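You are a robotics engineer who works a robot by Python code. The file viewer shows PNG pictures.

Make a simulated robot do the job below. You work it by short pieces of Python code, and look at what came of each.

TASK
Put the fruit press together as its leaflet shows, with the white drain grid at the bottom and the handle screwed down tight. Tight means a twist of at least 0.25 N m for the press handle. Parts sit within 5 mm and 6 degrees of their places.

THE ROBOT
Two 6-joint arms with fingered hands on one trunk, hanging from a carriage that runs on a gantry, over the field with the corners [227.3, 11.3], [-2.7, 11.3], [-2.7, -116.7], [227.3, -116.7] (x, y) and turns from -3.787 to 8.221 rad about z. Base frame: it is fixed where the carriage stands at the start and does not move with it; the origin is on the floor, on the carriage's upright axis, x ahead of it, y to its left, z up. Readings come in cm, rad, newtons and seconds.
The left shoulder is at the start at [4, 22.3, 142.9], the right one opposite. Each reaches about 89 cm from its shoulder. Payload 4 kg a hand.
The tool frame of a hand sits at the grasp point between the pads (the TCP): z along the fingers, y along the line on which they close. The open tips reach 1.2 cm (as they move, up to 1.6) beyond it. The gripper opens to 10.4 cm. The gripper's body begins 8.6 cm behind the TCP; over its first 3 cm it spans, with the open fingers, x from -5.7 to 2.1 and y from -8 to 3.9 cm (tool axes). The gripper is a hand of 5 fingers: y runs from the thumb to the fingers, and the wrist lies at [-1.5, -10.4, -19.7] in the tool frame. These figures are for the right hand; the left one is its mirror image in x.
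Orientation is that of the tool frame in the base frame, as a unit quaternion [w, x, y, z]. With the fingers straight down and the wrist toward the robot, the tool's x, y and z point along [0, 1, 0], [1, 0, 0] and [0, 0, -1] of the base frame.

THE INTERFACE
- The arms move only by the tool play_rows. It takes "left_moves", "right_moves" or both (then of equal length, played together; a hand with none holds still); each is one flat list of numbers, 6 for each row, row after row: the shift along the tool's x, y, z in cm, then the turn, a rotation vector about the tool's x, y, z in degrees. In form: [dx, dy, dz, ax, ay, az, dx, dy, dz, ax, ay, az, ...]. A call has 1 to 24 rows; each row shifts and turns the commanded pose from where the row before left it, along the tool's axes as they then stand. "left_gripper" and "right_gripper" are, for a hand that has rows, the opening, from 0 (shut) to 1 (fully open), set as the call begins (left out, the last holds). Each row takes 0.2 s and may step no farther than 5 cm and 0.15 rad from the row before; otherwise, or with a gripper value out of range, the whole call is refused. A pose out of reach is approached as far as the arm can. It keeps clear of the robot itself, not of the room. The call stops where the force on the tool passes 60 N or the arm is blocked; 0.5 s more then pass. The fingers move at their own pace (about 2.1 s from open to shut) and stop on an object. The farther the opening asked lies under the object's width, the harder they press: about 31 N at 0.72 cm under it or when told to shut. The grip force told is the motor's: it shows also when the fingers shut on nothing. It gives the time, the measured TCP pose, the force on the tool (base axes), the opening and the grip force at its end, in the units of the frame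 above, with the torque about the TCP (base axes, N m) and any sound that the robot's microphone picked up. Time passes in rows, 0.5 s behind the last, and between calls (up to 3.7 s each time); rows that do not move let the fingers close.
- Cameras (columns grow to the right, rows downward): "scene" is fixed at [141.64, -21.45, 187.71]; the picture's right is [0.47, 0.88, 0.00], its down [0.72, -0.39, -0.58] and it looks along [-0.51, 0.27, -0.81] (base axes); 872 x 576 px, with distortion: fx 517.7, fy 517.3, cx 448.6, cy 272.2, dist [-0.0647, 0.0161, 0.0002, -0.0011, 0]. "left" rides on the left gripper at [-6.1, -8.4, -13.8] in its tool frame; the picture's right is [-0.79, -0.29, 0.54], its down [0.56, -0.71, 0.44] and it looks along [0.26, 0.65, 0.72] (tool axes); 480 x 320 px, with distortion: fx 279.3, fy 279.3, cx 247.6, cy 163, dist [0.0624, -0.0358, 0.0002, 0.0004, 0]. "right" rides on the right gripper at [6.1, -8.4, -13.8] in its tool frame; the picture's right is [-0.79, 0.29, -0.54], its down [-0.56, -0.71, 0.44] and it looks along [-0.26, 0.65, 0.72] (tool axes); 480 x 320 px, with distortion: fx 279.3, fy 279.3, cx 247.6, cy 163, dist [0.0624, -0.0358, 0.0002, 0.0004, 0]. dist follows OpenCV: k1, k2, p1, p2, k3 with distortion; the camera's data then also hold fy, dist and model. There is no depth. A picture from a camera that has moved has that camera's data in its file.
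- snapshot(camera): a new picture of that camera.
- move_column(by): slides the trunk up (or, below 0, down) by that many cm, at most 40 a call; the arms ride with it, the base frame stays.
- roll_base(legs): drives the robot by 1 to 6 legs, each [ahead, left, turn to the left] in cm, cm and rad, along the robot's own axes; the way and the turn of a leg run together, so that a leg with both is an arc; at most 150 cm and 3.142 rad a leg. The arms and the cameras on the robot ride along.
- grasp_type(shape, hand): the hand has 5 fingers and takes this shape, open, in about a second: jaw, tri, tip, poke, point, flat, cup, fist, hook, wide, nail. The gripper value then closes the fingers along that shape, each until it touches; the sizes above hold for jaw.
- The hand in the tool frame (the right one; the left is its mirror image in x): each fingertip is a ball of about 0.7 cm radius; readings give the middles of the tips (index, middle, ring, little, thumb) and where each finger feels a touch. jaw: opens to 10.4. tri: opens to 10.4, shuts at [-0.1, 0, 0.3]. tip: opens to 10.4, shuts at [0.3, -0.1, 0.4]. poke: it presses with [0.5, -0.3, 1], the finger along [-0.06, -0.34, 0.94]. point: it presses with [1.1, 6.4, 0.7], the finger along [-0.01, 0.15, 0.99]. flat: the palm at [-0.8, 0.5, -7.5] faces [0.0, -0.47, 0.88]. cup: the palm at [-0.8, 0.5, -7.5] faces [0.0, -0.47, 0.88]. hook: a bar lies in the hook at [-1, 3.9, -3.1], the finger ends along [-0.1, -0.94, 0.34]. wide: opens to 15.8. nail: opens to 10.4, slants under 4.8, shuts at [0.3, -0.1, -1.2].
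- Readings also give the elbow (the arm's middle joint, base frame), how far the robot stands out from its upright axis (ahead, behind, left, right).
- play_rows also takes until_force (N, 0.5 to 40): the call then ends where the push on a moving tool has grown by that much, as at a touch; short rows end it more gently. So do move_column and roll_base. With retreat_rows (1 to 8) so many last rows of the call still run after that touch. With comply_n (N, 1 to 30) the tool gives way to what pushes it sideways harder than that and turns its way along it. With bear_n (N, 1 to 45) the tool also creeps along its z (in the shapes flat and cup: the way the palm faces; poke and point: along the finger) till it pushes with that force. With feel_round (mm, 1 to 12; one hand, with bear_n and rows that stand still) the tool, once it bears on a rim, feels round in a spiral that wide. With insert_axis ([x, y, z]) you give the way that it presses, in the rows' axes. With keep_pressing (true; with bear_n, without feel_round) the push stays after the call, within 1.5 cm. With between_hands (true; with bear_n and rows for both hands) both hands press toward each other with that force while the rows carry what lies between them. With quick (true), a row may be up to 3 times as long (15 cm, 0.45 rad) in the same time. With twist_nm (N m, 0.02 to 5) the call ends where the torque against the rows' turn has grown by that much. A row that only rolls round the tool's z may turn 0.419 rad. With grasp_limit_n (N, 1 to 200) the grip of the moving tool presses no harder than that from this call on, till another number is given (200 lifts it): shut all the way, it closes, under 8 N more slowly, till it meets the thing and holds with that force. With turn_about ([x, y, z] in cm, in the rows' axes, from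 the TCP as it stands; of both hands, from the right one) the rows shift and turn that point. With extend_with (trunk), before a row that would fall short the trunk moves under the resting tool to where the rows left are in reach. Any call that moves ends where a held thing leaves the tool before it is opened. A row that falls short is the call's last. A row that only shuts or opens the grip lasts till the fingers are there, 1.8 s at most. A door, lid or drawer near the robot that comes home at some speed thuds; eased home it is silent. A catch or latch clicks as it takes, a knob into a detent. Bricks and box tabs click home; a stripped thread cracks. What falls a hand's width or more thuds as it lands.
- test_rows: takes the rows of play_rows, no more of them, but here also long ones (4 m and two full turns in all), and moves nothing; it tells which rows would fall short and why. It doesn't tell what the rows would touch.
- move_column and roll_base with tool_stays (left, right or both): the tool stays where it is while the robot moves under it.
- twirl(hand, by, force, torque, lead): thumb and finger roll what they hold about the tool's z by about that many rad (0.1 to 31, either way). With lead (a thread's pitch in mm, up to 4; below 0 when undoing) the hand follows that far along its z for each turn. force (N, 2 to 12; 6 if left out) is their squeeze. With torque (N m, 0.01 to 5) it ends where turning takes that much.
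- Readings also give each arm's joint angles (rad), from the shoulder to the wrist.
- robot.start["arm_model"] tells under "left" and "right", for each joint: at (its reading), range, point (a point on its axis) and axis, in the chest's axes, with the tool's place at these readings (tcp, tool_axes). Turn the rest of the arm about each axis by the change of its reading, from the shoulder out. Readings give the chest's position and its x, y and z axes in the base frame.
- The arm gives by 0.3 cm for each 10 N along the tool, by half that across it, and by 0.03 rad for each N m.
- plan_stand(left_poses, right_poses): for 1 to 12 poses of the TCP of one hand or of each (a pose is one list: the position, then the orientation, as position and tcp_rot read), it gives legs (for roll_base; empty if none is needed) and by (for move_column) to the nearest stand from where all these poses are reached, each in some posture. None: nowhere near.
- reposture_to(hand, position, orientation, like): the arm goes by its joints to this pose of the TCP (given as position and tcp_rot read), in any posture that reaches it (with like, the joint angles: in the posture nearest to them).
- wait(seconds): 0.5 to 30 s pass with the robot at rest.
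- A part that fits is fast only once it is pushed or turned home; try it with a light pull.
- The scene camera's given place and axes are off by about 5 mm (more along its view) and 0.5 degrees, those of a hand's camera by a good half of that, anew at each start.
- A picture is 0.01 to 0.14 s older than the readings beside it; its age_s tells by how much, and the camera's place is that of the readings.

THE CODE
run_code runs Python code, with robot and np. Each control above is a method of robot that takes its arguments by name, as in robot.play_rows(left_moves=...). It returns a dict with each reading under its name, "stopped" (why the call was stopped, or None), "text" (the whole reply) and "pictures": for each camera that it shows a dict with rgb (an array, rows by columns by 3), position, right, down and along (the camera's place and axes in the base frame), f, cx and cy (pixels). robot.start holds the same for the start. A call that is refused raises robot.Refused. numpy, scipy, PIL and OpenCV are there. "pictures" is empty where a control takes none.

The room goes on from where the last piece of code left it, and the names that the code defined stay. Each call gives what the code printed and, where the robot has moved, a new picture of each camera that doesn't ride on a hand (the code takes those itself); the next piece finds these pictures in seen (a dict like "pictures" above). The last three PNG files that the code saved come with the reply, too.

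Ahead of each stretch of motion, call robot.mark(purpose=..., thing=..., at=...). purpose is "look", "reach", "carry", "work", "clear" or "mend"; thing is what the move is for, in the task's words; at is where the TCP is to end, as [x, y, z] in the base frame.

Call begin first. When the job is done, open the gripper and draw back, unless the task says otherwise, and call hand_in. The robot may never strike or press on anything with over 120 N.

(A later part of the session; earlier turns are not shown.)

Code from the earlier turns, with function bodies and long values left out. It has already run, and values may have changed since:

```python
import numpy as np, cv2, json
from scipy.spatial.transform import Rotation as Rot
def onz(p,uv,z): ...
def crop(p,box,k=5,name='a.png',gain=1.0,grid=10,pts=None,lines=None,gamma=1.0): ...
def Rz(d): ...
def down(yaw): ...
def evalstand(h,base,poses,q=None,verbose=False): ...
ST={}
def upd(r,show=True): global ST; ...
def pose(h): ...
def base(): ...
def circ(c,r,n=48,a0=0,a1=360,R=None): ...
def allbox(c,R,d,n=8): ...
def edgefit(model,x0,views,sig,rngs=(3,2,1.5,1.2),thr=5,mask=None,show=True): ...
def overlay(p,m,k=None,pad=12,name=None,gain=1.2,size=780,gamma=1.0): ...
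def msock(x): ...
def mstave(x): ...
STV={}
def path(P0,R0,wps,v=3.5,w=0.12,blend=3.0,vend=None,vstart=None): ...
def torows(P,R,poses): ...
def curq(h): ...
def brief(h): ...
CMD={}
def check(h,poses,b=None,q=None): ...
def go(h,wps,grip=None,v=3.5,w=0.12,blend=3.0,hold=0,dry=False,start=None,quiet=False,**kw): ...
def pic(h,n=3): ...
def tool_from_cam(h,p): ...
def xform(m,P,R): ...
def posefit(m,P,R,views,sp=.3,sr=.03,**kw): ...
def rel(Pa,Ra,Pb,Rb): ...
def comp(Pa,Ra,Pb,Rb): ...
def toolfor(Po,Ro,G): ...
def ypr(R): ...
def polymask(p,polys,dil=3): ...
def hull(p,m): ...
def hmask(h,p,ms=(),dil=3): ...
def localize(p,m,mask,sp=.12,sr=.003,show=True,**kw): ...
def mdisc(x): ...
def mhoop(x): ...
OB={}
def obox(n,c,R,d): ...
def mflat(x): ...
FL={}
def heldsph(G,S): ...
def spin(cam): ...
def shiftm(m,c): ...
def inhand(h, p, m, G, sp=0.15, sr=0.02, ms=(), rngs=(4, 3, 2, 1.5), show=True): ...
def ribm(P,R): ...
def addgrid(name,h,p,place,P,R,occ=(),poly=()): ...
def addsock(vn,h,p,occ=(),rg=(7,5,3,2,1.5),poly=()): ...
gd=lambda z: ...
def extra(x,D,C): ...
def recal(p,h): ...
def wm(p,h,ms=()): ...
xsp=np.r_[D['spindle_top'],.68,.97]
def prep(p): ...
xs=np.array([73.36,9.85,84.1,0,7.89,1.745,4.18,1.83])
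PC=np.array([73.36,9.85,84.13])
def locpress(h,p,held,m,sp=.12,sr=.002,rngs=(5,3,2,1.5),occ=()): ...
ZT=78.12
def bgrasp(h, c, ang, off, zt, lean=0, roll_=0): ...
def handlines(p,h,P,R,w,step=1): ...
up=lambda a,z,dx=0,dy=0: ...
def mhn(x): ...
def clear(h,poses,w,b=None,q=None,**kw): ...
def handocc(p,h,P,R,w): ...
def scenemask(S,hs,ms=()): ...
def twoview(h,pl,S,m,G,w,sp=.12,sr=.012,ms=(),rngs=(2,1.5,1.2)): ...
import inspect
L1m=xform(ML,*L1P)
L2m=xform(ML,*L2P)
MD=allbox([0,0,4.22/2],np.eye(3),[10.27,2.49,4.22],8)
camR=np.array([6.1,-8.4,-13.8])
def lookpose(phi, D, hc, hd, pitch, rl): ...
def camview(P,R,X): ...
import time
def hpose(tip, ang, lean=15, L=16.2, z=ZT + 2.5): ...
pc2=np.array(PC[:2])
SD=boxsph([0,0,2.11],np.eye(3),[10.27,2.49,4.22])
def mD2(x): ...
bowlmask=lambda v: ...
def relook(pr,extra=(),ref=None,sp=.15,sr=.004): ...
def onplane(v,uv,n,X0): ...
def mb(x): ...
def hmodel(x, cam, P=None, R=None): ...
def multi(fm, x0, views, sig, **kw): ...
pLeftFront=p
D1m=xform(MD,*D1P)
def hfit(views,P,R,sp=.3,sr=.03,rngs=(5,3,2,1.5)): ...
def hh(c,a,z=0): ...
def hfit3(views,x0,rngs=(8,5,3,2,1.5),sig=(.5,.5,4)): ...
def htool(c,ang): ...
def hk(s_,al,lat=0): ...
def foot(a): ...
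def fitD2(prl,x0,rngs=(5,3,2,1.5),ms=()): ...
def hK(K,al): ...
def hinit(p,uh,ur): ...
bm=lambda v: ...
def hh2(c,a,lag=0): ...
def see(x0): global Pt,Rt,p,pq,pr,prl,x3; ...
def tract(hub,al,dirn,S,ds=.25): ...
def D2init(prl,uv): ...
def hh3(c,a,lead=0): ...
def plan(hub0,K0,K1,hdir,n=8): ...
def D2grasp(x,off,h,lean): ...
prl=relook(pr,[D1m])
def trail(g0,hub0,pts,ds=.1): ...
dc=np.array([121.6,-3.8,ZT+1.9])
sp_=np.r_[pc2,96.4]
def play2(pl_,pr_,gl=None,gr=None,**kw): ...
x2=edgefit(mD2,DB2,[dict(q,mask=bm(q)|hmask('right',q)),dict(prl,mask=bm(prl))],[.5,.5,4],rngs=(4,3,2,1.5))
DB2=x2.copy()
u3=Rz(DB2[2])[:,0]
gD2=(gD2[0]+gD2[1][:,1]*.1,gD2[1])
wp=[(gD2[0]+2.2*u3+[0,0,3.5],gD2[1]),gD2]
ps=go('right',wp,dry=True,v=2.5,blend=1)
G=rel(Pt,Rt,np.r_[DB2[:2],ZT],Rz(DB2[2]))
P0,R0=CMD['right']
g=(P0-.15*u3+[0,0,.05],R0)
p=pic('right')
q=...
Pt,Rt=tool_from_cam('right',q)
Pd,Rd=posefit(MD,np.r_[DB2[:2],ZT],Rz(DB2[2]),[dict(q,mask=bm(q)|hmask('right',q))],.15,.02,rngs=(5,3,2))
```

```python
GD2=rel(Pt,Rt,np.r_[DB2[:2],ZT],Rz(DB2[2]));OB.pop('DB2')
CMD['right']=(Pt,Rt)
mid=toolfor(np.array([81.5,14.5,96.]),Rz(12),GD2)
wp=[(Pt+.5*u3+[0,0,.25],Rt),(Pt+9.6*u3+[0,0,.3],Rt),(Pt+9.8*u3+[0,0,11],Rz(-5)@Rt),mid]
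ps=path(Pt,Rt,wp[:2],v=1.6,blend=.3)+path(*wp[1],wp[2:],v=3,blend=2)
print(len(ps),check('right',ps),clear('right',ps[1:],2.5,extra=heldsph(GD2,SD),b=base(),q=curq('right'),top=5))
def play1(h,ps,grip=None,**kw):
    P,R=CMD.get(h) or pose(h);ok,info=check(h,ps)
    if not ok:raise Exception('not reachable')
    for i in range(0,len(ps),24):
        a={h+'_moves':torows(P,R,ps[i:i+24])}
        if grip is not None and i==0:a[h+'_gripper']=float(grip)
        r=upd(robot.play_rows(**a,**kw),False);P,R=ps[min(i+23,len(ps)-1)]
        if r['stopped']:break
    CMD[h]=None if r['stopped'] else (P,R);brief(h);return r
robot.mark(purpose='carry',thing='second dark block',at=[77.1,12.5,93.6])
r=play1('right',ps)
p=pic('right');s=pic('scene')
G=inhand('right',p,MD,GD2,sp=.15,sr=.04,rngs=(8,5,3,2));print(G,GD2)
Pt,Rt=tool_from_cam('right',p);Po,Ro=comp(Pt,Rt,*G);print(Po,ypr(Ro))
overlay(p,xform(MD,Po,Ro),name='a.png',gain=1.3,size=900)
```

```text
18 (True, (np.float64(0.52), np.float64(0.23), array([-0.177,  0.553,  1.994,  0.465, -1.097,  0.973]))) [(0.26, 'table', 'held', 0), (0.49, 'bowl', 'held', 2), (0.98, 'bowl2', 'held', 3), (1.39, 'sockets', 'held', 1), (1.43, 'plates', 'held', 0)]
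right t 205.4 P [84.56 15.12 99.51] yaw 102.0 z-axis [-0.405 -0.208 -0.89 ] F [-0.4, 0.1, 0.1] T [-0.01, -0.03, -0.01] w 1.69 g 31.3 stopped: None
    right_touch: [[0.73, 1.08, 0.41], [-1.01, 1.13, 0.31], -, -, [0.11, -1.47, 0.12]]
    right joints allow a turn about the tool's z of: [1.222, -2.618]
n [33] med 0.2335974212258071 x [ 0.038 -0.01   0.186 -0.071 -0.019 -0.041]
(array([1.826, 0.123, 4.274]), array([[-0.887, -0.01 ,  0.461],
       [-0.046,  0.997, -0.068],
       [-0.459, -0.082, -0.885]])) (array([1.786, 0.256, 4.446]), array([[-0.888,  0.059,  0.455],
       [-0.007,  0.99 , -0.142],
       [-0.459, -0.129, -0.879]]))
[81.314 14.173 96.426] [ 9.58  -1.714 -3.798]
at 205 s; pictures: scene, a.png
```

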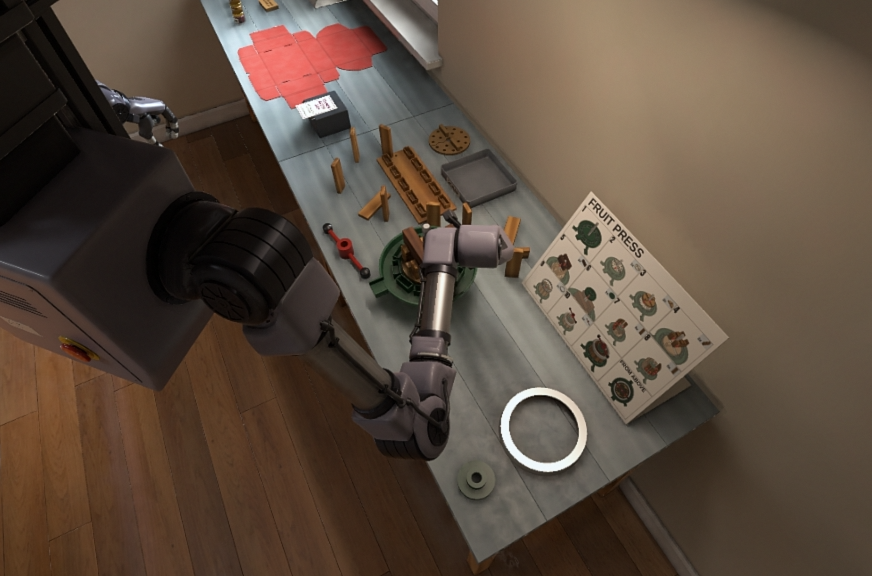

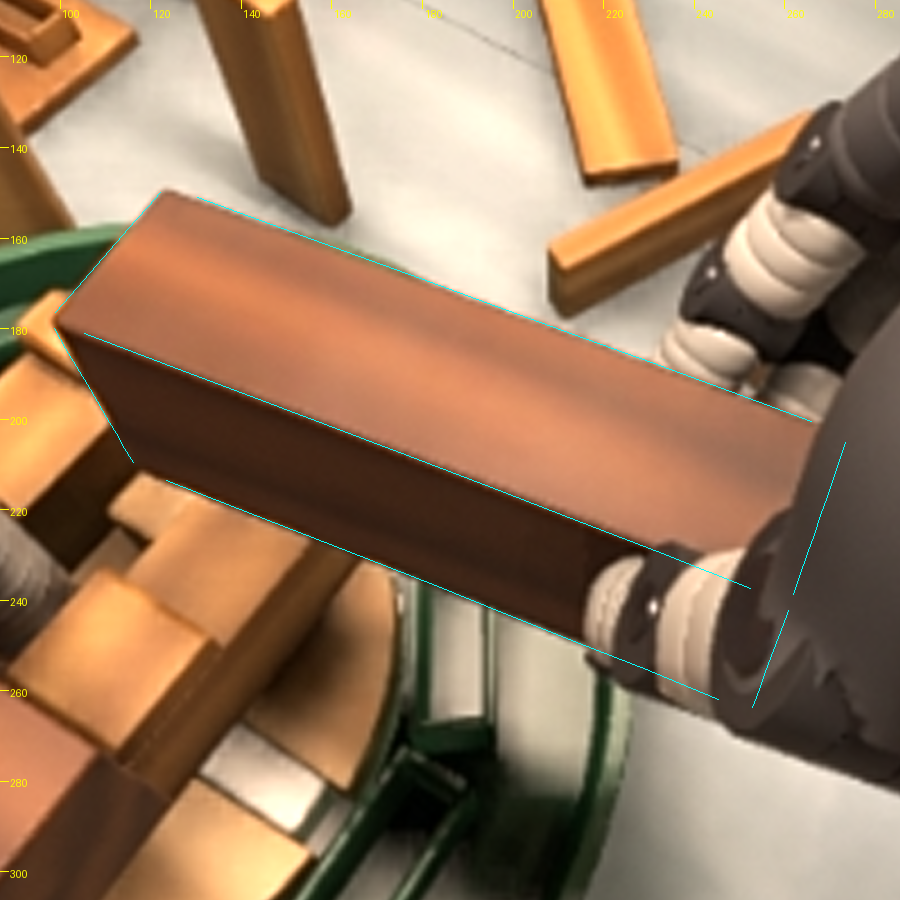

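```python
GD2=inhand('right',p,MD,G,sp=.1,sr=.02,rngs=(3,2,1.5))
Po,Ro=comp(Pt,Rt,*GD2);held=xform(MD,Po,Ro)
q=localize(p,msock(xs)+L2m+D1m+spin(p['position']),hmask('right',p,[held]),sp=.15,sr=.003,rngs=(6,3,2,1.5))
Pt,Rt=tool_from_cam('right',q);print(Pt,CMD['right'][0]);CMD['right']=(Pt,Rt)
tg=np.array([PC[0],12.44,90.3])
wp=[toolfor(tg+[1.5,1.0,3.5],np.eye(3),GD2),toolfor(tg+[0,.3,1.75],np.eye(3),GD2)]
ps=go('right',wp,dry=True,v=2,blend=.8);print(clear('right',ps,2.5,extra=heldsph(GD2,SD),top=5), clear('right',[toolfor(tg,np.eye(3),GD2)],2.5))
r=go('right',wp,v=2,blend=.8)
p=pic('right');s=pic('scene')
G=inhand('right',p,MD,GD2,sp=.1,sr=.02,rngs=(4,3,2,1.5))
Pt,Rt=tool_from_cam('right',p);Po,Ro=comp(Pt,Rt,*G);held=xform(MD,Po,Ro)
q=localize(p,D1m+spin(p['position'])+[(circ(xsp[:3],.68,16),None),(circ(np.r_[pc2,86.2],11.9,60),None)]+L1m,hmask('right',p,[held]),sp=.15,sr=.003,rngs=(6,3,2,1.5))
Pt,Rt=tool_from_cam('right',q);Po,Ro=comp(Pt,Rt,*G);print(Po,ypr(Ro),Pt)
overlay(q,xform(MD,Po,Ro)+D1m+L1m+L2m,name='a.png',gain=1.3,size=1000)
```

```text
n [34] med 0.18450398381592786 x [ 0.011 -0.011  0.035  0.001 -0.003 -0.001]
n [137] med 0.32249928133355404 x [-0.148  0.267  0.153 -0.008 -0.006 -0.001]
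[84.726 15.046 99.363] [85.005 15.466 99.131]
rows 7 ok True (np.float64(0.48), np.float64(0.35), array([-0.065,  0.079,  1.838, -0.03 , -1.052,  0.933]))
[(0.71, 'spindle', 'held', 6), (0.96, 'L1', 'held', 6), (0.96, 'L2', 'held', 6), (1.58, 'D1', 'thumb', 6), (3.34, 'hA', 'held', 6)] [(0.59, 'L2', 'middle', 0), (0.64, 'D1', 'thumb', 0), (2.0, 'spindle', 'thumb', 0), (3.8, 'L1', 'index', 0)]
right t 207.2 P [76.7  13.12 95.  ] yaw 93.0 z-axis [-0.449 -0.093 -0.889] F [-0.4, -0.7, -1.2] T [-0.03, -0.01, 0.0] w 1.68 g 31.4 stopped: None
    right_touch: [[0.72, 1.09, 0.35], [-1.03, 1.1, 0.43], -, -, [0.05, -1.55, 0.12]]
    right joints allow a turn about the tool's z of: [1.571, -3.142]
n [30] med 0.12923717822568573 x [ 0.051  0.004  0.029  0.004 -0.007  0.023]
n [61] med 0.329727985263316 x [-0.596  0.294  0.615 -0.013 -0.029 -0.   ]
[73.311 12.649 91.704] [1.737 0.664 0.457] [76.862 12.992 94.551]
at 207 s; pictures: scene, a.png
```

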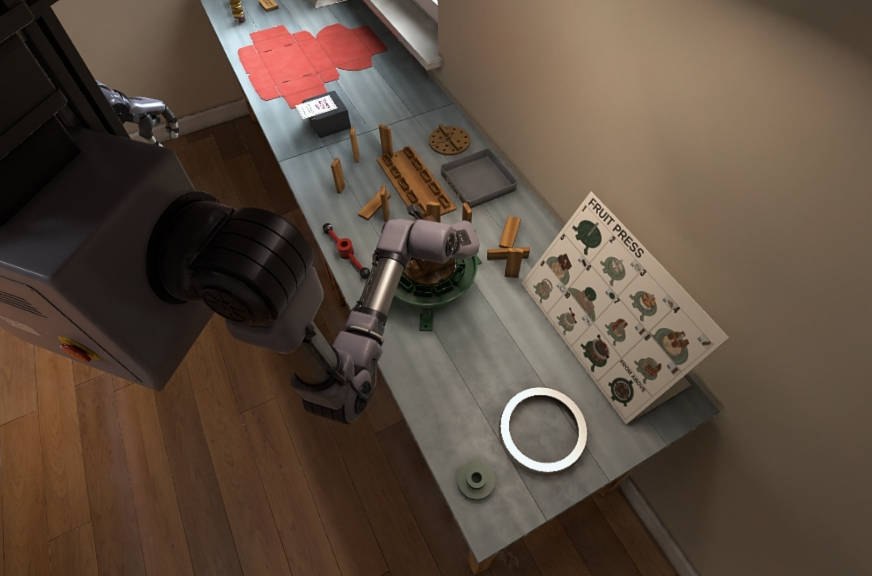

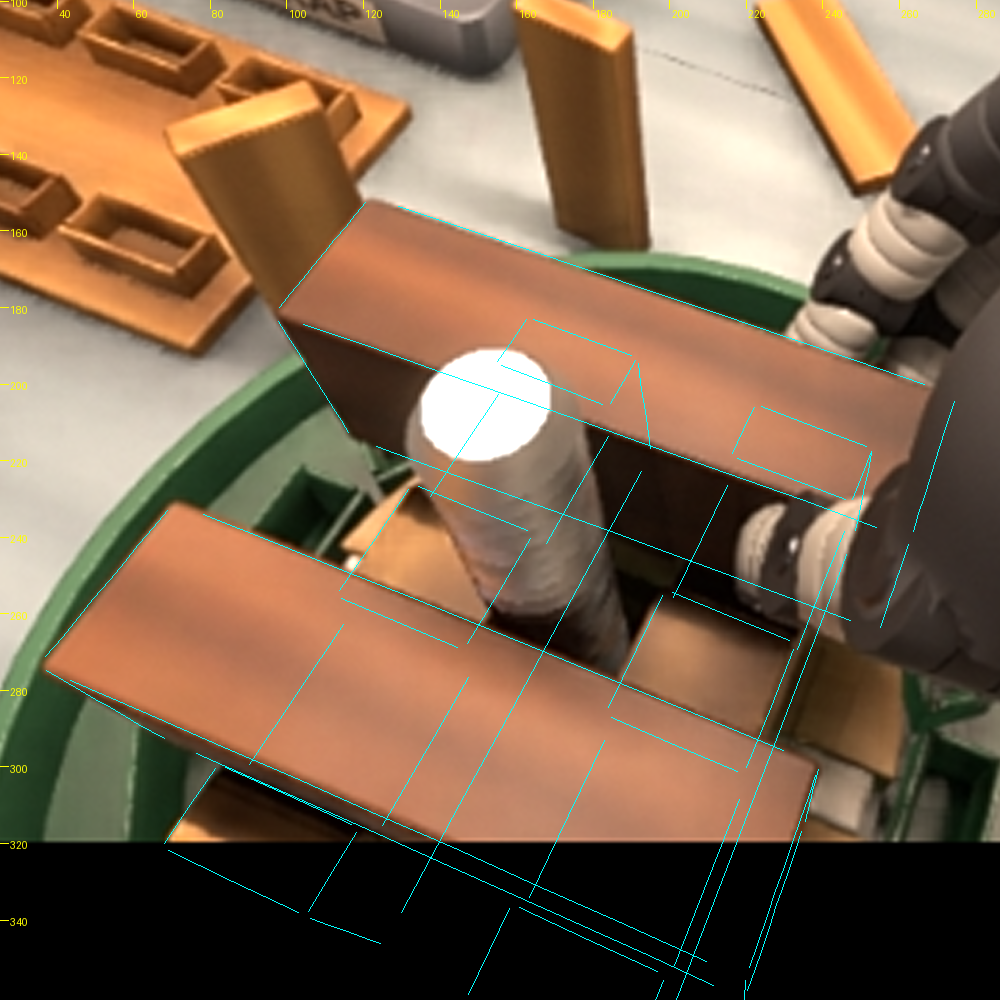

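```python
top=[(circ(xsp[:3],.68,16),None)]
far=mstave(STV['s2'])+mstave(STV['s3'])+mflat(FL['f1'])
mk=hmask('right',p,[held,D1m])
spm_=polymask(p,[hull(p,[(circ(np.r_[pc2,z],1.0,16),None) for z in(88,99.6)])],1)
q2=localize(p,far+top+spin(p['position'])+[(circ(np.r_[pc2,86.2],11.9,60),None)]+L1m+L2m,hmask('right',p,[held])|(polymask(p,[hull(p,D1m)],3)&~spm_),sp=.15,sr=.004,rngs=(8,5,3,2,1.5))
Pt,Rt=tool_from_cam('right',q2);print(Pt)
for Gx in(GD2,G):
    Po,Ro=comp(Pt,Rt,*Gx);print(Po,ypr(Ro))
def mbx(x):return allbox([x[0],x[1],x[3]+4.22/2],Rz(x[2]),(x[4],x[5],4.22),8)
xD1=edgefit(mbx,[73.22,7.33,.5,90.3,10.27,2.49],[dict(q2,mask=hmask('right',q2)|spm_),dict(pLeftFront,mask=hmask('left',pLeftFront)),dict(prl,mask=polymask(prl,[hull(prl,L2m)],1))],[.2,.2,1,.2,.1,.05],rngs=(4,3,2,1.5))
overlay(q2,xform(MD,Po,Ro)+mbx(xD1)+L2m+top+far[:24],name='a.png',gain=1.3,size=1000)
```

```text
n [129] med 0.23483169715244256 x [-0.246  0.09  -0.102  0.002 -0.003  0.001]
[76.962 12.944 95.129]
[73.408 12.628 92.192] [ 0.337 -0.425 -0.697]
[73.487 12.562 92.195] [ 1.66  -0.817 -0.465]
n [30, 71, 24] med 0.36612127632186603 x [73.232  7.309  0.768 90.588 10.302  2.523]
at 207 s; pictures: a.png
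```

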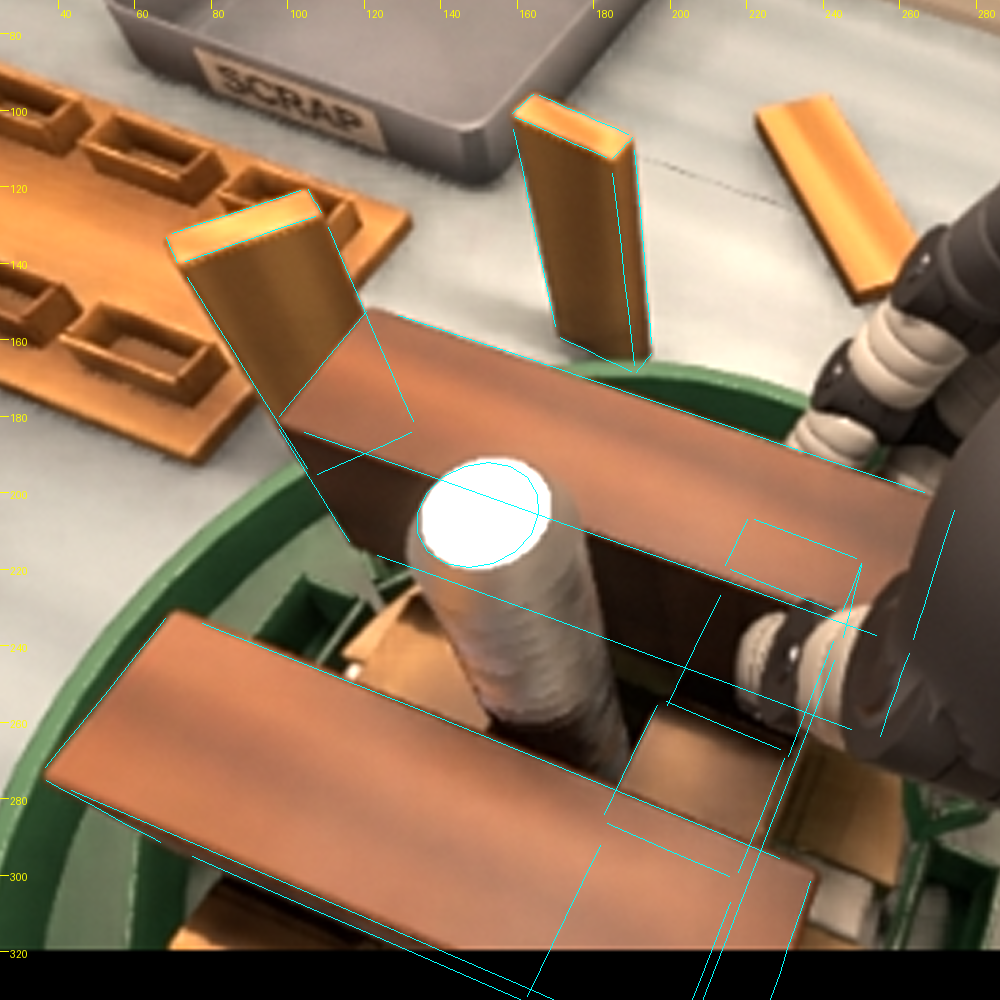

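```python
def tie(h,G,tips=None):
    # slide the in-hand estimate along the camera ray till the mid-plane (object y=0) lies between the fingertips
    t_=np.array(ST[h+'_fingertips'] if tips is None else tips,float)[[0,1,4]];mid=(t_[0]+t_[1])/4+t_[2]/2
    cam=np.array([6.1 if h=='right' else -6.1,-8.4,-13.8]);n=G[1][:,1];k=((mid-cam)@n)/((G[0]-cam)@n)
    return (cam+k*(G[0]-cam),G[1]),k
Gm=((G[0]+GD2[0])/2,Rot.from_matrix([G[1],GD2[1]]).mean().as_matrix())
Gt,k=tie('right',Gm);print(k,Gm[0],Gt[0],ST['right_fingertips'])
Gu=(Gm[0]+np.clip((k-1),-.012,.012)*.7*(Gm[0]-camR),Gm[1])
Po,Ro=comp(Pt,Rt,*Gu);print(Po,ypr(Ro))
CMD['right']=(Pt,Rt)
tg=np.array([PC[0],12.43,90.3])
a=toolfor(tg+[0,0,1.3],np.eye(3),Gu);b=toolfor(tg+[0,0,-.35],np.eye(3),Gu);z0=pose('right')[0][2]
r=go('right',[a,b],v=.45,blend=.15,until_force=3);print('sank',z0-pose('right')[0][2])
p=pic('right');s=pic('scene')
q2=localize(p,far+top+spin(p['position'])+[(circ(np.r_[pc2,86.2],11.9,60),None)]+L1m+L2m,hmask('right',p,[xform(MD,tg,np.eye(3))])|(polymask(p,[hull(p,D1m)],3)&~polymask(p,[hull(p,[(circ(np.r_[pc2,z],1.0,16),None) for z in(88,99.6)])],1)),sp=.15,sr=.004,rngs=(8,5,3,2,1.5))
Pt,Rt=tool_from_cam('right',q2);G=inhand('right',p,MD,Gm,sp=.1,sr=.02,rngs=(4,3,2,1.5));G=(G[0]+(Gu[0]-Gm[0]),G[1]);Po,Ro=comp(Pt,Rt,*G);print(Po,ypr(Ro))
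overlay(q2,xform(MD,Po,Ro)+mbx(xD1)+L2m+top,name='a.png',gain=1.3,size=1000)
```

```text
0.9963284034963593 [1.788 0.076 4.23 ] [1.804 0.045 4.163] [[0.6, 1.46, 0.42], [-1.05, 1.38, 0.46], [-2.71, -0.37, -6.58], [-4.35, -0.7, -7.07], [-0.08, -1.93, 0.32]]
[73.46  12.577 92.242] [ 0.998 -0.62  -0.58 ]
right t 208.3 P [76.75 13.15 94.75] yaw 92.2 z-axis [-0.465 -0.08  -0.882] F [0.3, -0.3, -1.1] T [0.02, -0.02, -0.03] w 1.7 g 30.8 stopped: stopped in row 3 (right hand): the force on the tool changed by as much as was asked; the commanded pose now lies on the row's line, as far along as the tool got
    right_touch: [[0.74, 1.11, 0.43], [-0.95, 1.11, 0.41], -, -, [0.01, -1.42, 0.21]]
    right joints allow a turn about the tool's z of: [1.571, -3.142]
    stopped in row 3 (right hand): the force on the tool changed by as much as was asked; the commanded pose now lies on the row's line, as far along as the tool got
sank 0.25
n [126] med 0.2919431501214429 x [-0.021  0.108 -0.146  0.003 -0.     0.   ]
n [29] med 0.12234423741108787 x [ 0.037 -0.025  0.01   0.008 -0.01   0.008]
[73.438 12.645 92.086] [ 0.343 -0.652  0.337]
at 208 s; pictures: scene, a.png
```

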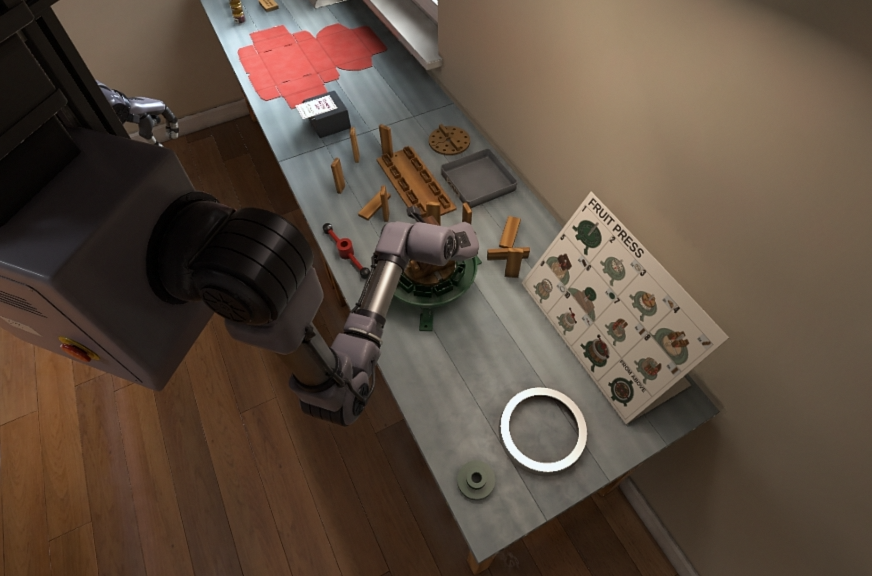

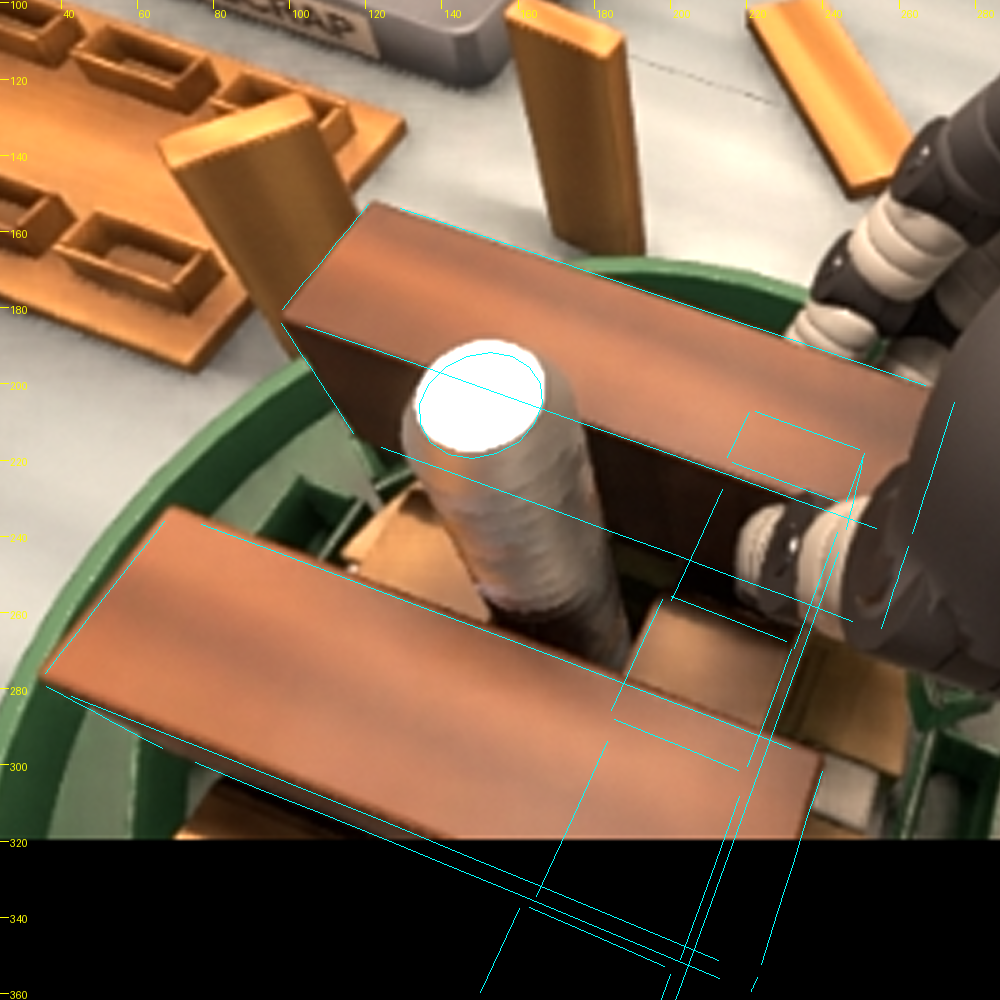

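```python
D1f=mbx(xD1)
def loc2(p,heldm):
    spm_=polymask(p,[hull(p,[(circ(np.r_[pc2,z],1.0,16),None) for z in(88,99.6)])],1)
    top=[(circ(xsp[:3],.70,40),None)]
    return localize(p,far+top+spin(p['position'])+[(circ(np.r_[pc2,86.2],11.9,60),None)]+D1f,hmask('right',p,[heldm]),sp=.2,sr=.004,rngs=(8,5,3,2,1.5))
q2=loc2(p,xform(MD,Po,Ro));Pt,Rt=tool_from_cam('right',q2);Gu=((G[0]+Gu[0])/2,Rot.from_matrix([G[1],Gu[1]]).mean().as_matrix());Po,Ro=comp(Pt,Rt,*Gu);print(Po,ypr(Ro))
CMD['right']=(Pt,Rt)
a=toolfor(tg+[0,0,1.3],np.eye(3),Gu);b=toolfor(tg+[0,0,-.3],np.eye(3),Gu);z0=pose('right')[0][2]
r=go('right',[a,b],v=.45,blend=.15,until_force=4);print('sank',z0-pose('right')[0][2])
p=pic('right');s=pic('scene')
q2=loc2(p,xform(MD,tg,np.eye(3)))
Pt,Rt=tool_from_cam('right',q2);G=inhand('right',p,MD,Gu,sp=.1,sr=.02,rngs=(4,3,2,1.5));Po,Ro=comp(Pt,Rt,*G);print(Po,ypr(Ro))
overlay(q2,xform(MD,Po,Ro)+D1f+L2m+top,name='a.png',gain=1.3,size=1000)
```

```text
n [158] med 0.28923247550070513 x [-0.193  0.209 -0.048  0.    -0.005 -0.   ]
[73.475 12.613 92.048] [ 0.15  -0.073  0.278]
right t 209.4 P [76.79 12.92 94.76] yaw 92.0 z-axis [-0.465 -0.076 -0.882] F [-0.4, -0.4, 0.8] T [0.01, 0.0, 0.02] w 1.7 g 31.0 stopped: stopped in row 3 (right hand): the force on the tool changed by as much as was asked; the commanded pose now lies on the row's line, as far along as the tool got
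    right_touch: [[0.7, 1.04, 0.4], [-0.98, 1.18, 0.33], -, -, [-0.01, -1.51, 0.22]]
    right joints allow a turn about the tool's z of: [1.571, -3.142]
    stopped in row 3 (right hand): the force on the tool changed by as much as was asked; the commanded pose now lies on the row's line, as far along as the tool got
sank -0.010000000000005116
n [158] med 0.21903241853301894 x [-0.167  0.154 -0.044  0.001 -0.005  0.001]
n [30] med 0.1285098942046107 x [ 0.035 -0.022  0.012  0.008 -0.006  0.002]
[73.495 12.523 92.017] [ 0.304 -0.444  0.785]
at 209 s; pictures: scene, a.png
```

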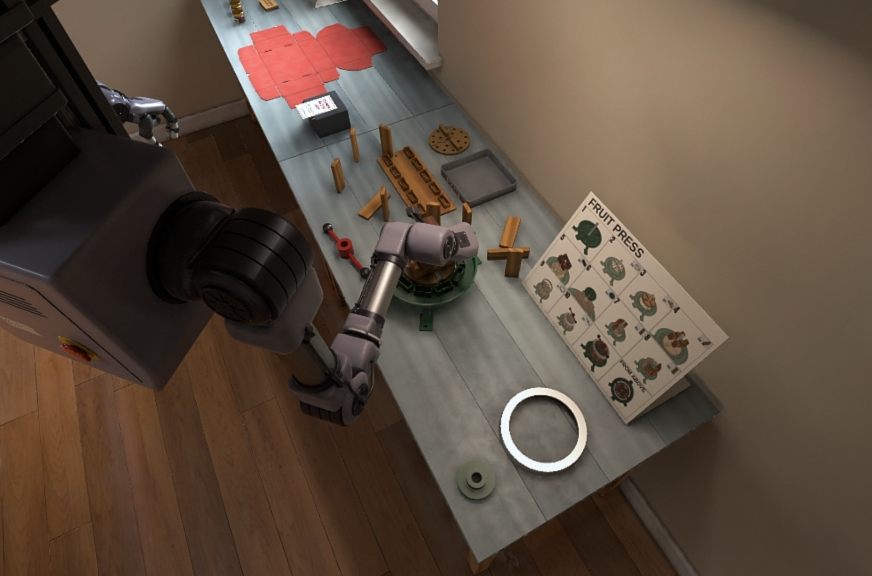

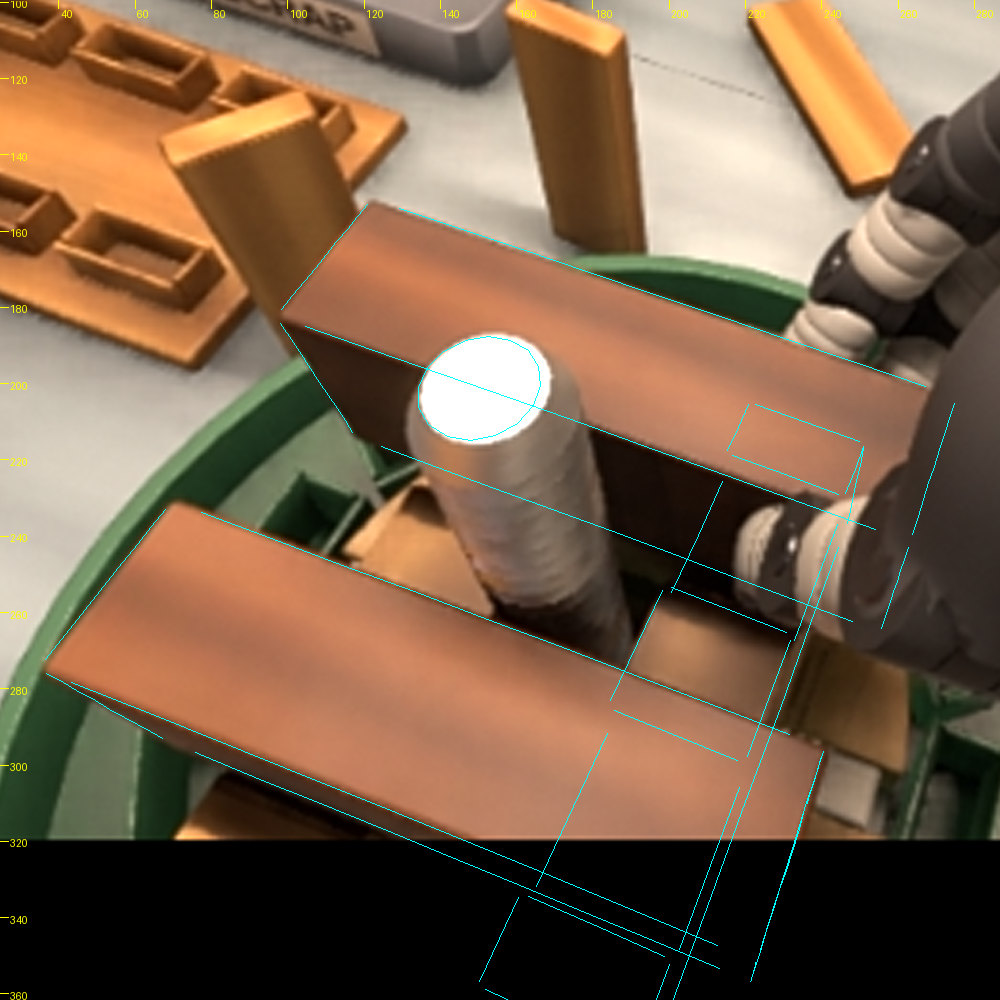

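```python
crop(q2,(100,200,250,290),k=9,name='a.png',gamma=.55,grid=10)
zt=91.3
for nm,uv in(('block bottom edge',[[122,217.5],[140,224],[195,242.5],[215,249.5]]),('L2 centre post far edge',[[200,256],[215,261]])):
    print(nm,onz(q2,np.array(uv,float),zt).round(2).tolist())
print(q2['position'])
```

```text
block bottom edge [[68.43, 11.34, 91.3], [69.87, 11.36, 91.3], [74.12, 11.51, 91.3], [75.64, 11.55, 91.3]]
L2 centre post far edge [[74.86, 10.77, 91.3], [75.95, 10.83, 91.3]]
[ 78.456   5.103 110.876]
at 209 s; pictures: a.png
```

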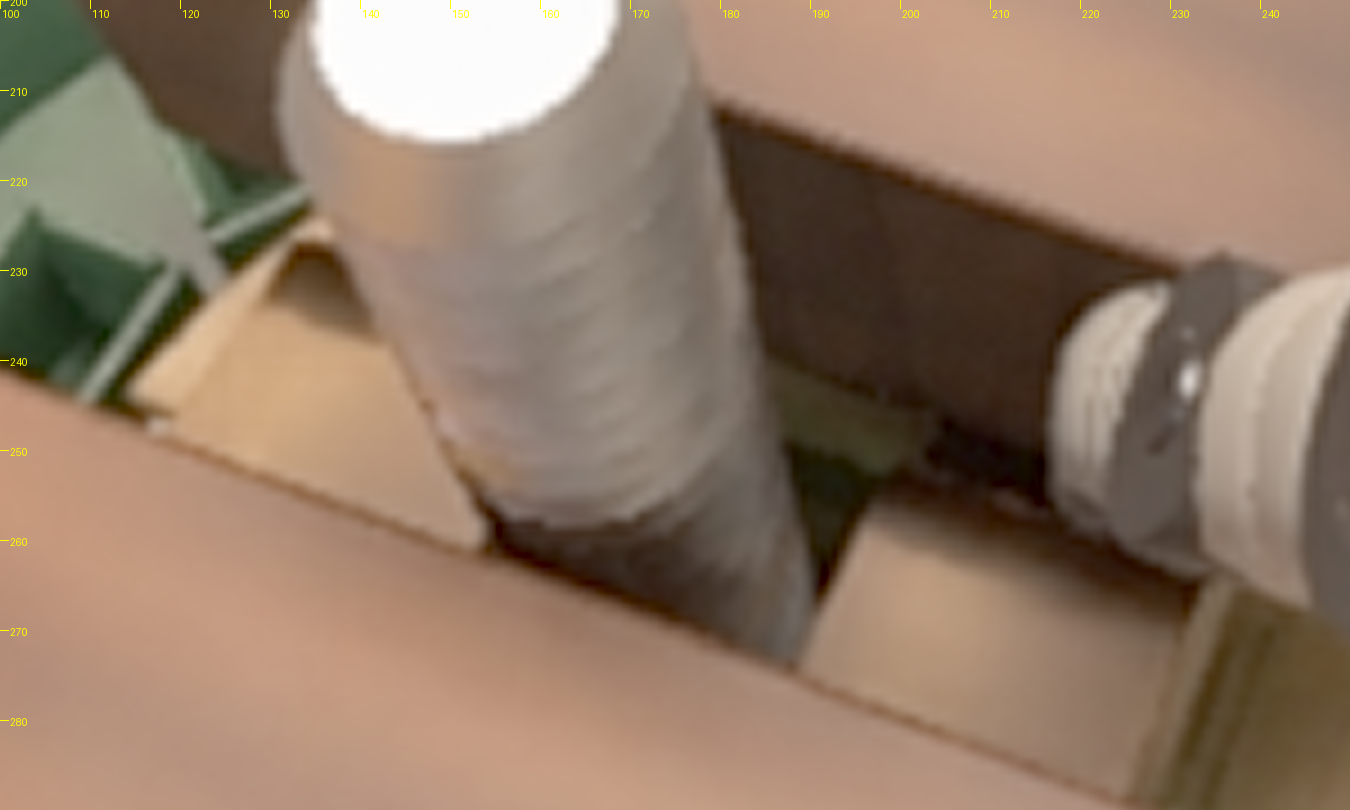

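```python
CMD.clear();P0,R0=pose('right');c=np.array([P0[0]-3.3,P0[1]-.3,P0[2]])
Pn=c+Rz(-1.6)@(P0-c)+[-.05,-.28,0];Rn=Rz(-1.6)@R0;z0=P0[2]
wp=[(P0+[0,0,.25],R0),(Pn+[0,0,.2],Rn),(Pn+[0,0,-1.6],Rn)]
ps=[wp[0],wp[1]]+path(*wp[1],[wp[2]],v=.4)
r=play1('right',ps,until_force=4);print('sank',z0-pose('right')[0][2])
p=pic('right');s=pic('scene')
q2=loc2(p,xform(MD,tg,np.eye(3)))
Pt,Rt=tool_from_cam('right',q2);G=inhand('right',p,MD,Gu,sp=.1,sr=.02,rngs=(4,3,2,1.5));Po,Ro=comp(Pt,Rt,*G);print(Po,ypr(Ro),Pt)
crop(q2,(20,130,280,320),k=5,name='a.png',gamma=.6,grid=20)
```

```text
right t 211.0 P [76.77 12.47 94.75] yaw 90.3 z-axis [-0.468 -0.067 -0.881] F [-0.2, 0.9, 0.8] T [-0.04, 0.0, 0.01] w 1.7 g 30.7 stopped: stopped in row 6 (right hand): the force on the tool changed by as much as was asked; the commanded pose now lies on the row's line, as far along as the tool got
    right_touch: [[0.62, 1.25, 0.44], [-0.91, 1.08, 0.38], -, -, [-0.03, -1.53, 0.19]]
    right joints allow a turn about the tool's z of: [1.571, -3.142]
    stopped in row 6 (right hand): the force on the tool changed by as much as was asked; the commanded pose now lies on the row's line, as far along as the tool got
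sank 0.010000000000005116
n [160] med 0.2935767791238945 x [-0.337  0.173 -0.089  0.001 -0.003  0.004]
n [31] med 0.12712996774595953 x [ 0.011  0.002 -0.011 -0.002 -0.009  0.002]
[73.395 12.101 91.997] [-1.45  -0.615 -0.057] [76.88  12.303 94.892]
at 211 s; pictures: scene, a.png
```

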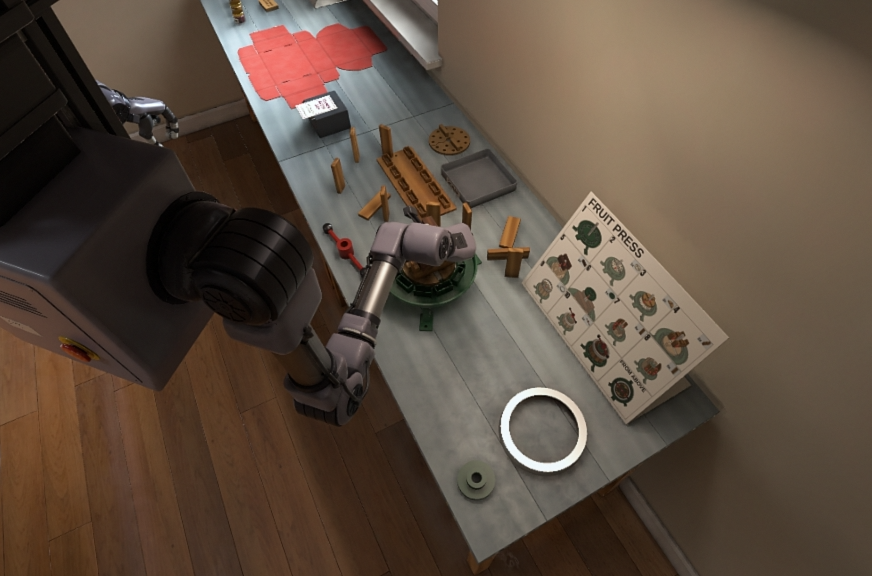

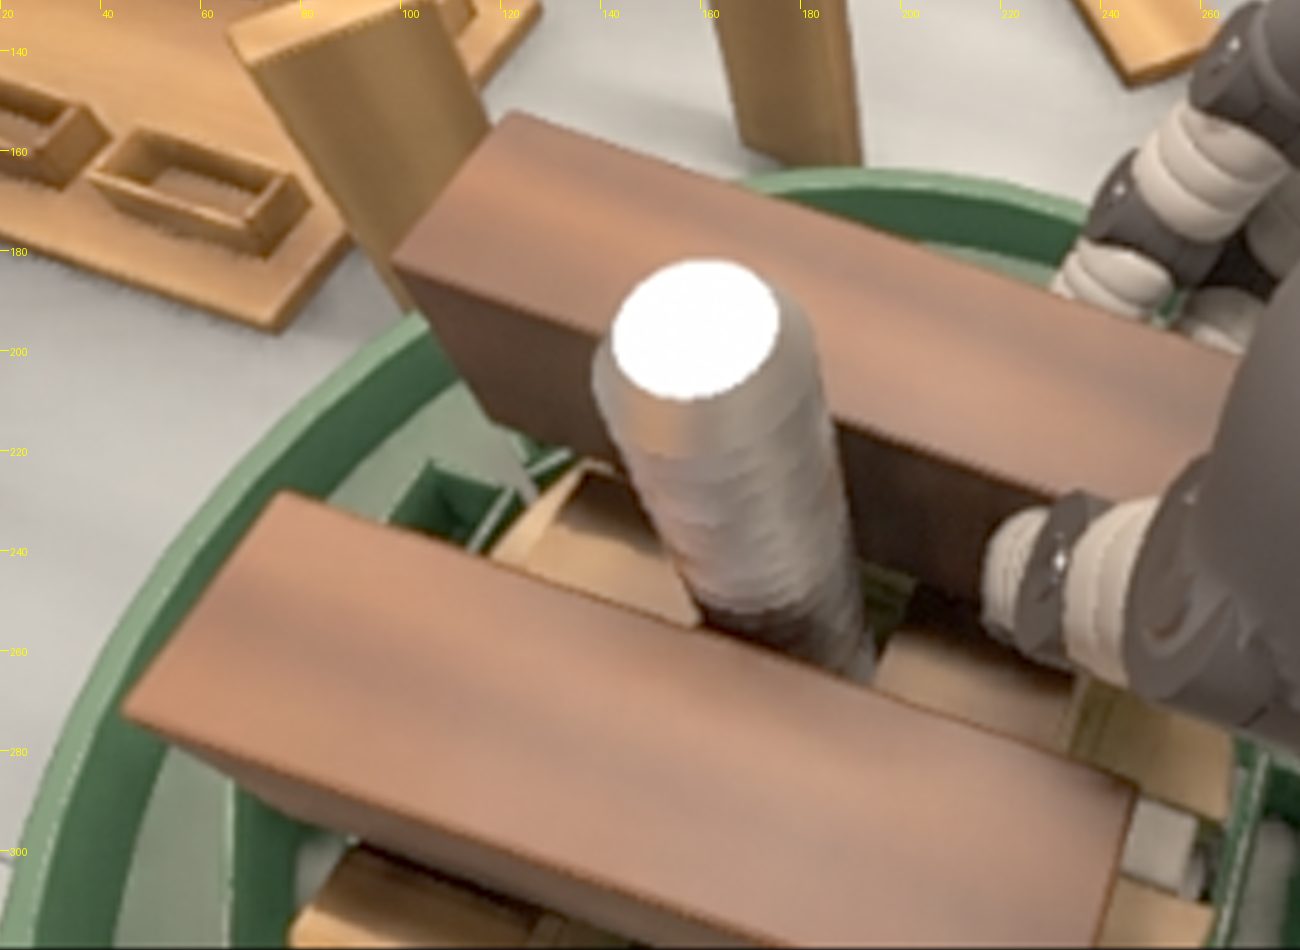

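```python
CMD.clear();P0,R0=pose('right');c=np.array([P0[0]-3.3,P0[1]-.3,P0[2]])
Pn=c+Rz(.7)@(P0-c)+[0,.19,0];Rn=Rz(.7)@R0;z0=P0[2]
ps=[(Pn+[0,-.05,0.02],Rn),(Pn+[0,0,-.03],Rn),(Pn+[0,0,-.15],Rn)]+path(Pn+[0,0,-.15],Rn,[(Pn+[0,0,-1.6],Rn)],v=.4)
r=play1('right',ps,until_force=4);print('sank',z0-pose('right')[0][2])
p=pic('right');s=pic('scene')
q2=loc2(p,xform(MD,tg,np.eye(3)))
Pt,Rt=tool_from_cam('right',q2);G=inhand('right',p,MD,Gu,sp=.1,sr=.02,rngs=(4,3,2,1.5));Po,Ro=comp(Pt,Rt,*G);print(Po,ypr(Ro),Pt)
crop(q2,(20,130,280,320),k=5,name='a.png',gamma=.6,grid=20)
```

```text
right t 213.2 P [76.75 12.61 93.86] yaw 90.9 z-axis [-0.466 -0.073 -0.882] F [0.6, 0.1, 0.8] T [-0.01, -0.01, -0.02] w 1.7 g 31.1 stopped: stopped in row 8 (right hand): the force on the tool changed by as much as was asked; the commanded pose now lies on the row's line, as far along as the tool got
    right_touch: [[0.82, 1.15, 0.36], [-0.92, 1.14, 0.25], -, -, [0.01, -1.43, 0.12]]
    right joints allow a turn about the tool's z of: [1.571, -3.316]
    stopped in row 8 (right hand): the force on the tool changed by as much as was asked; the commanded pose now lies on the row's line, as far along as the tool got
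sank 0.8900000000000006
n [154] med 0.27588307214952323 x [-0.297  0.224 -0.159 -0.001 -0.004  0.004]
n [28] med 0.14563247028424425 x [ 0.002  0.002 -0.069  0.002 -0.003  0.001]
[73.355 12.329 90.934] [-1.033 -0.204  0.156] [76.868 12.544 93.864]
at 213 s; pictures: scene, a.png
```

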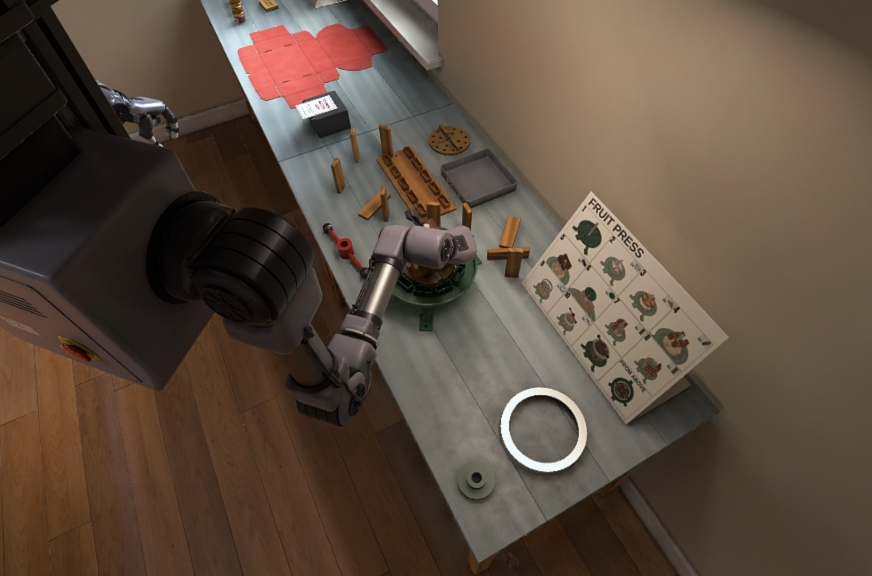

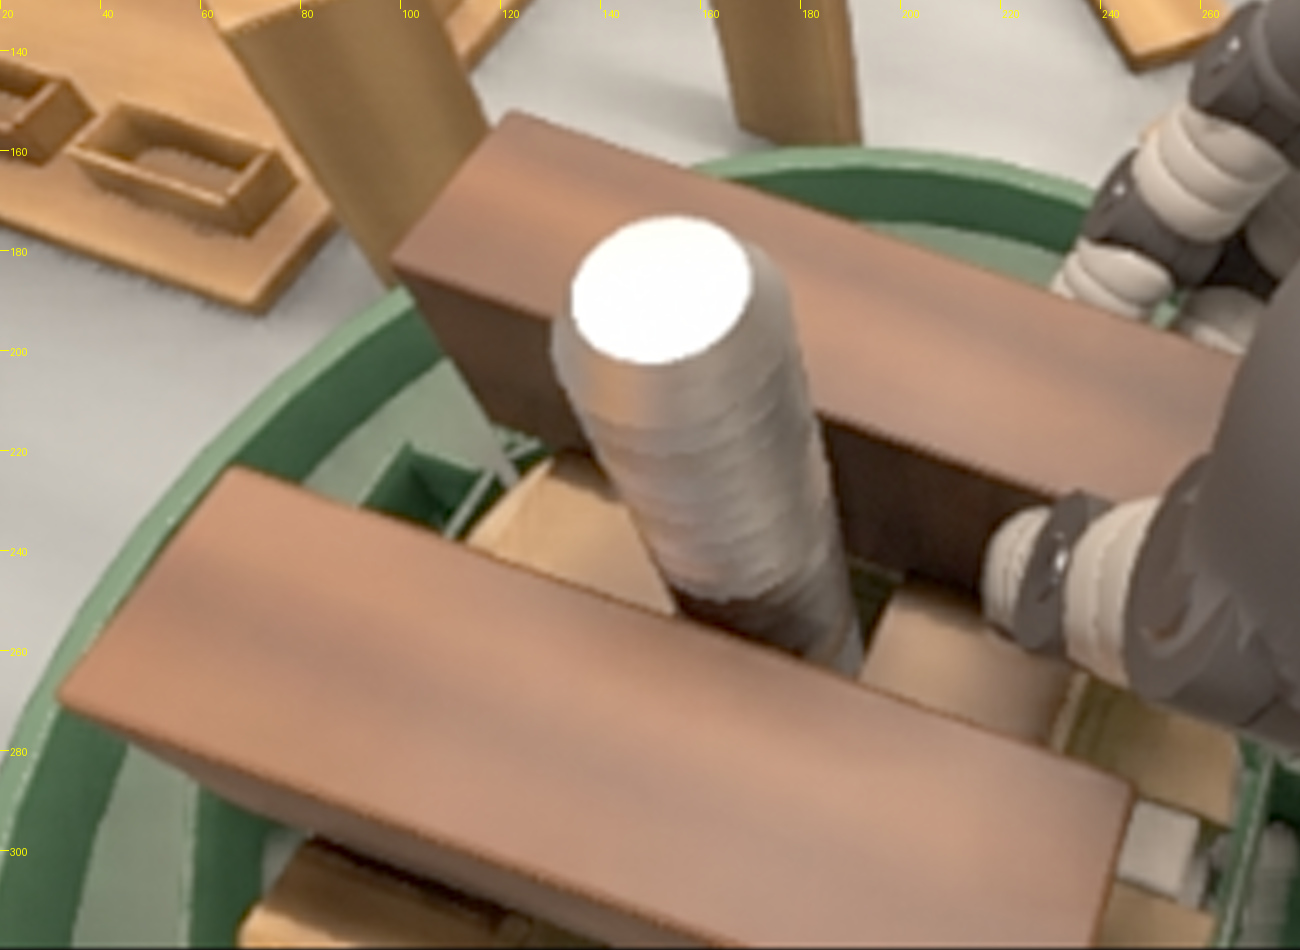

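```python
D2P=(np.array([73.33,12.42,90.3]),Rz(-.6));D2m=xform(MD,*D2P);obox('D2',(73.33,12.42,92.45),Rz(-.6),(10.3,2.5,4.3));obox('D1',(73.22,7.33,92.45),Rz(.5),(10.3,2.5,4.3))
CMD.clear();P0,R0=pose('right')
robot.mark(purpose='clear',thing='second dark block',at=[82,12,104])
r=go('right',[(P0+[0,.05,.06],R0)],grip=.29,hold=2)
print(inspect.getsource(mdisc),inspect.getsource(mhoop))
t=time.time();res=[]
for x in(78,84,90):
  for y in(-56,-50,-44):
    for hd in(75,85,95):
        B=(x,y,hd,143)
        for yw in(hd-15,hd+15):
            b=evalstand('right',B,[(dc+[0,0,24],down(yw)),(dc,down(yw))])[0]
            if b>.2:res.append((round(b,2),B,yw))
res.sort(reverse=True);print(res[:10])
for B in[(90,-43,134,143),(88,-46,138,143),(86,-48,135,143),(84,-46,132,143)]:print(B,[(yw,round(evalstand('right',B,[(sp_+[0,0,7],down(yw)),(sp_,down(yw))])[0],2)) for yw in(100,120,140,160)])
```

```text
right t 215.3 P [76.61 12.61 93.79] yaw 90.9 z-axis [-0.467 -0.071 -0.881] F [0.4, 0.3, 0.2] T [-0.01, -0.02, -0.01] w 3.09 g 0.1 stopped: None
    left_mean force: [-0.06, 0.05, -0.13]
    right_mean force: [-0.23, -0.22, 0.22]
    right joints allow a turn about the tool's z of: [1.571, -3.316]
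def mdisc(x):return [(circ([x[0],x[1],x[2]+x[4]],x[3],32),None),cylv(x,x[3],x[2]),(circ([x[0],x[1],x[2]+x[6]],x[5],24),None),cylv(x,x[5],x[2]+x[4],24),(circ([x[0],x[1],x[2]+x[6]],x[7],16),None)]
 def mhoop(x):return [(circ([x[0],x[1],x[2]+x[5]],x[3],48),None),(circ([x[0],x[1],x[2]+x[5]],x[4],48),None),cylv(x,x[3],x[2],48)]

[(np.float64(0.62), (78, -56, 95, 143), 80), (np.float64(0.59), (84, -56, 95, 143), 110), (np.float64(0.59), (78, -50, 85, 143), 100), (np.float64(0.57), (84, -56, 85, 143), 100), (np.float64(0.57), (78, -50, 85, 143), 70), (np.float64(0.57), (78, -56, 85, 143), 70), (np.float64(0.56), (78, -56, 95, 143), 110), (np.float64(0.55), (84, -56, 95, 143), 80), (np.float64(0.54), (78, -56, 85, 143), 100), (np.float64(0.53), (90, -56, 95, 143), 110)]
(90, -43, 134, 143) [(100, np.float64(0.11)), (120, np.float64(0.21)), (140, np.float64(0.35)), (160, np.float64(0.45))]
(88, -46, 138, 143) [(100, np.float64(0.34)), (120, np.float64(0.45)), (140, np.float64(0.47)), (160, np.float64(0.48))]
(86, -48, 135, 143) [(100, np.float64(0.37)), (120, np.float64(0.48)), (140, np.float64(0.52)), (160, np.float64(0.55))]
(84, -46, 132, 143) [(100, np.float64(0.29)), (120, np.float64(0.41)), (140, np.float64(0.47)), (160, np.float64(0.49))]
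at 215 s; pictures: scene
```

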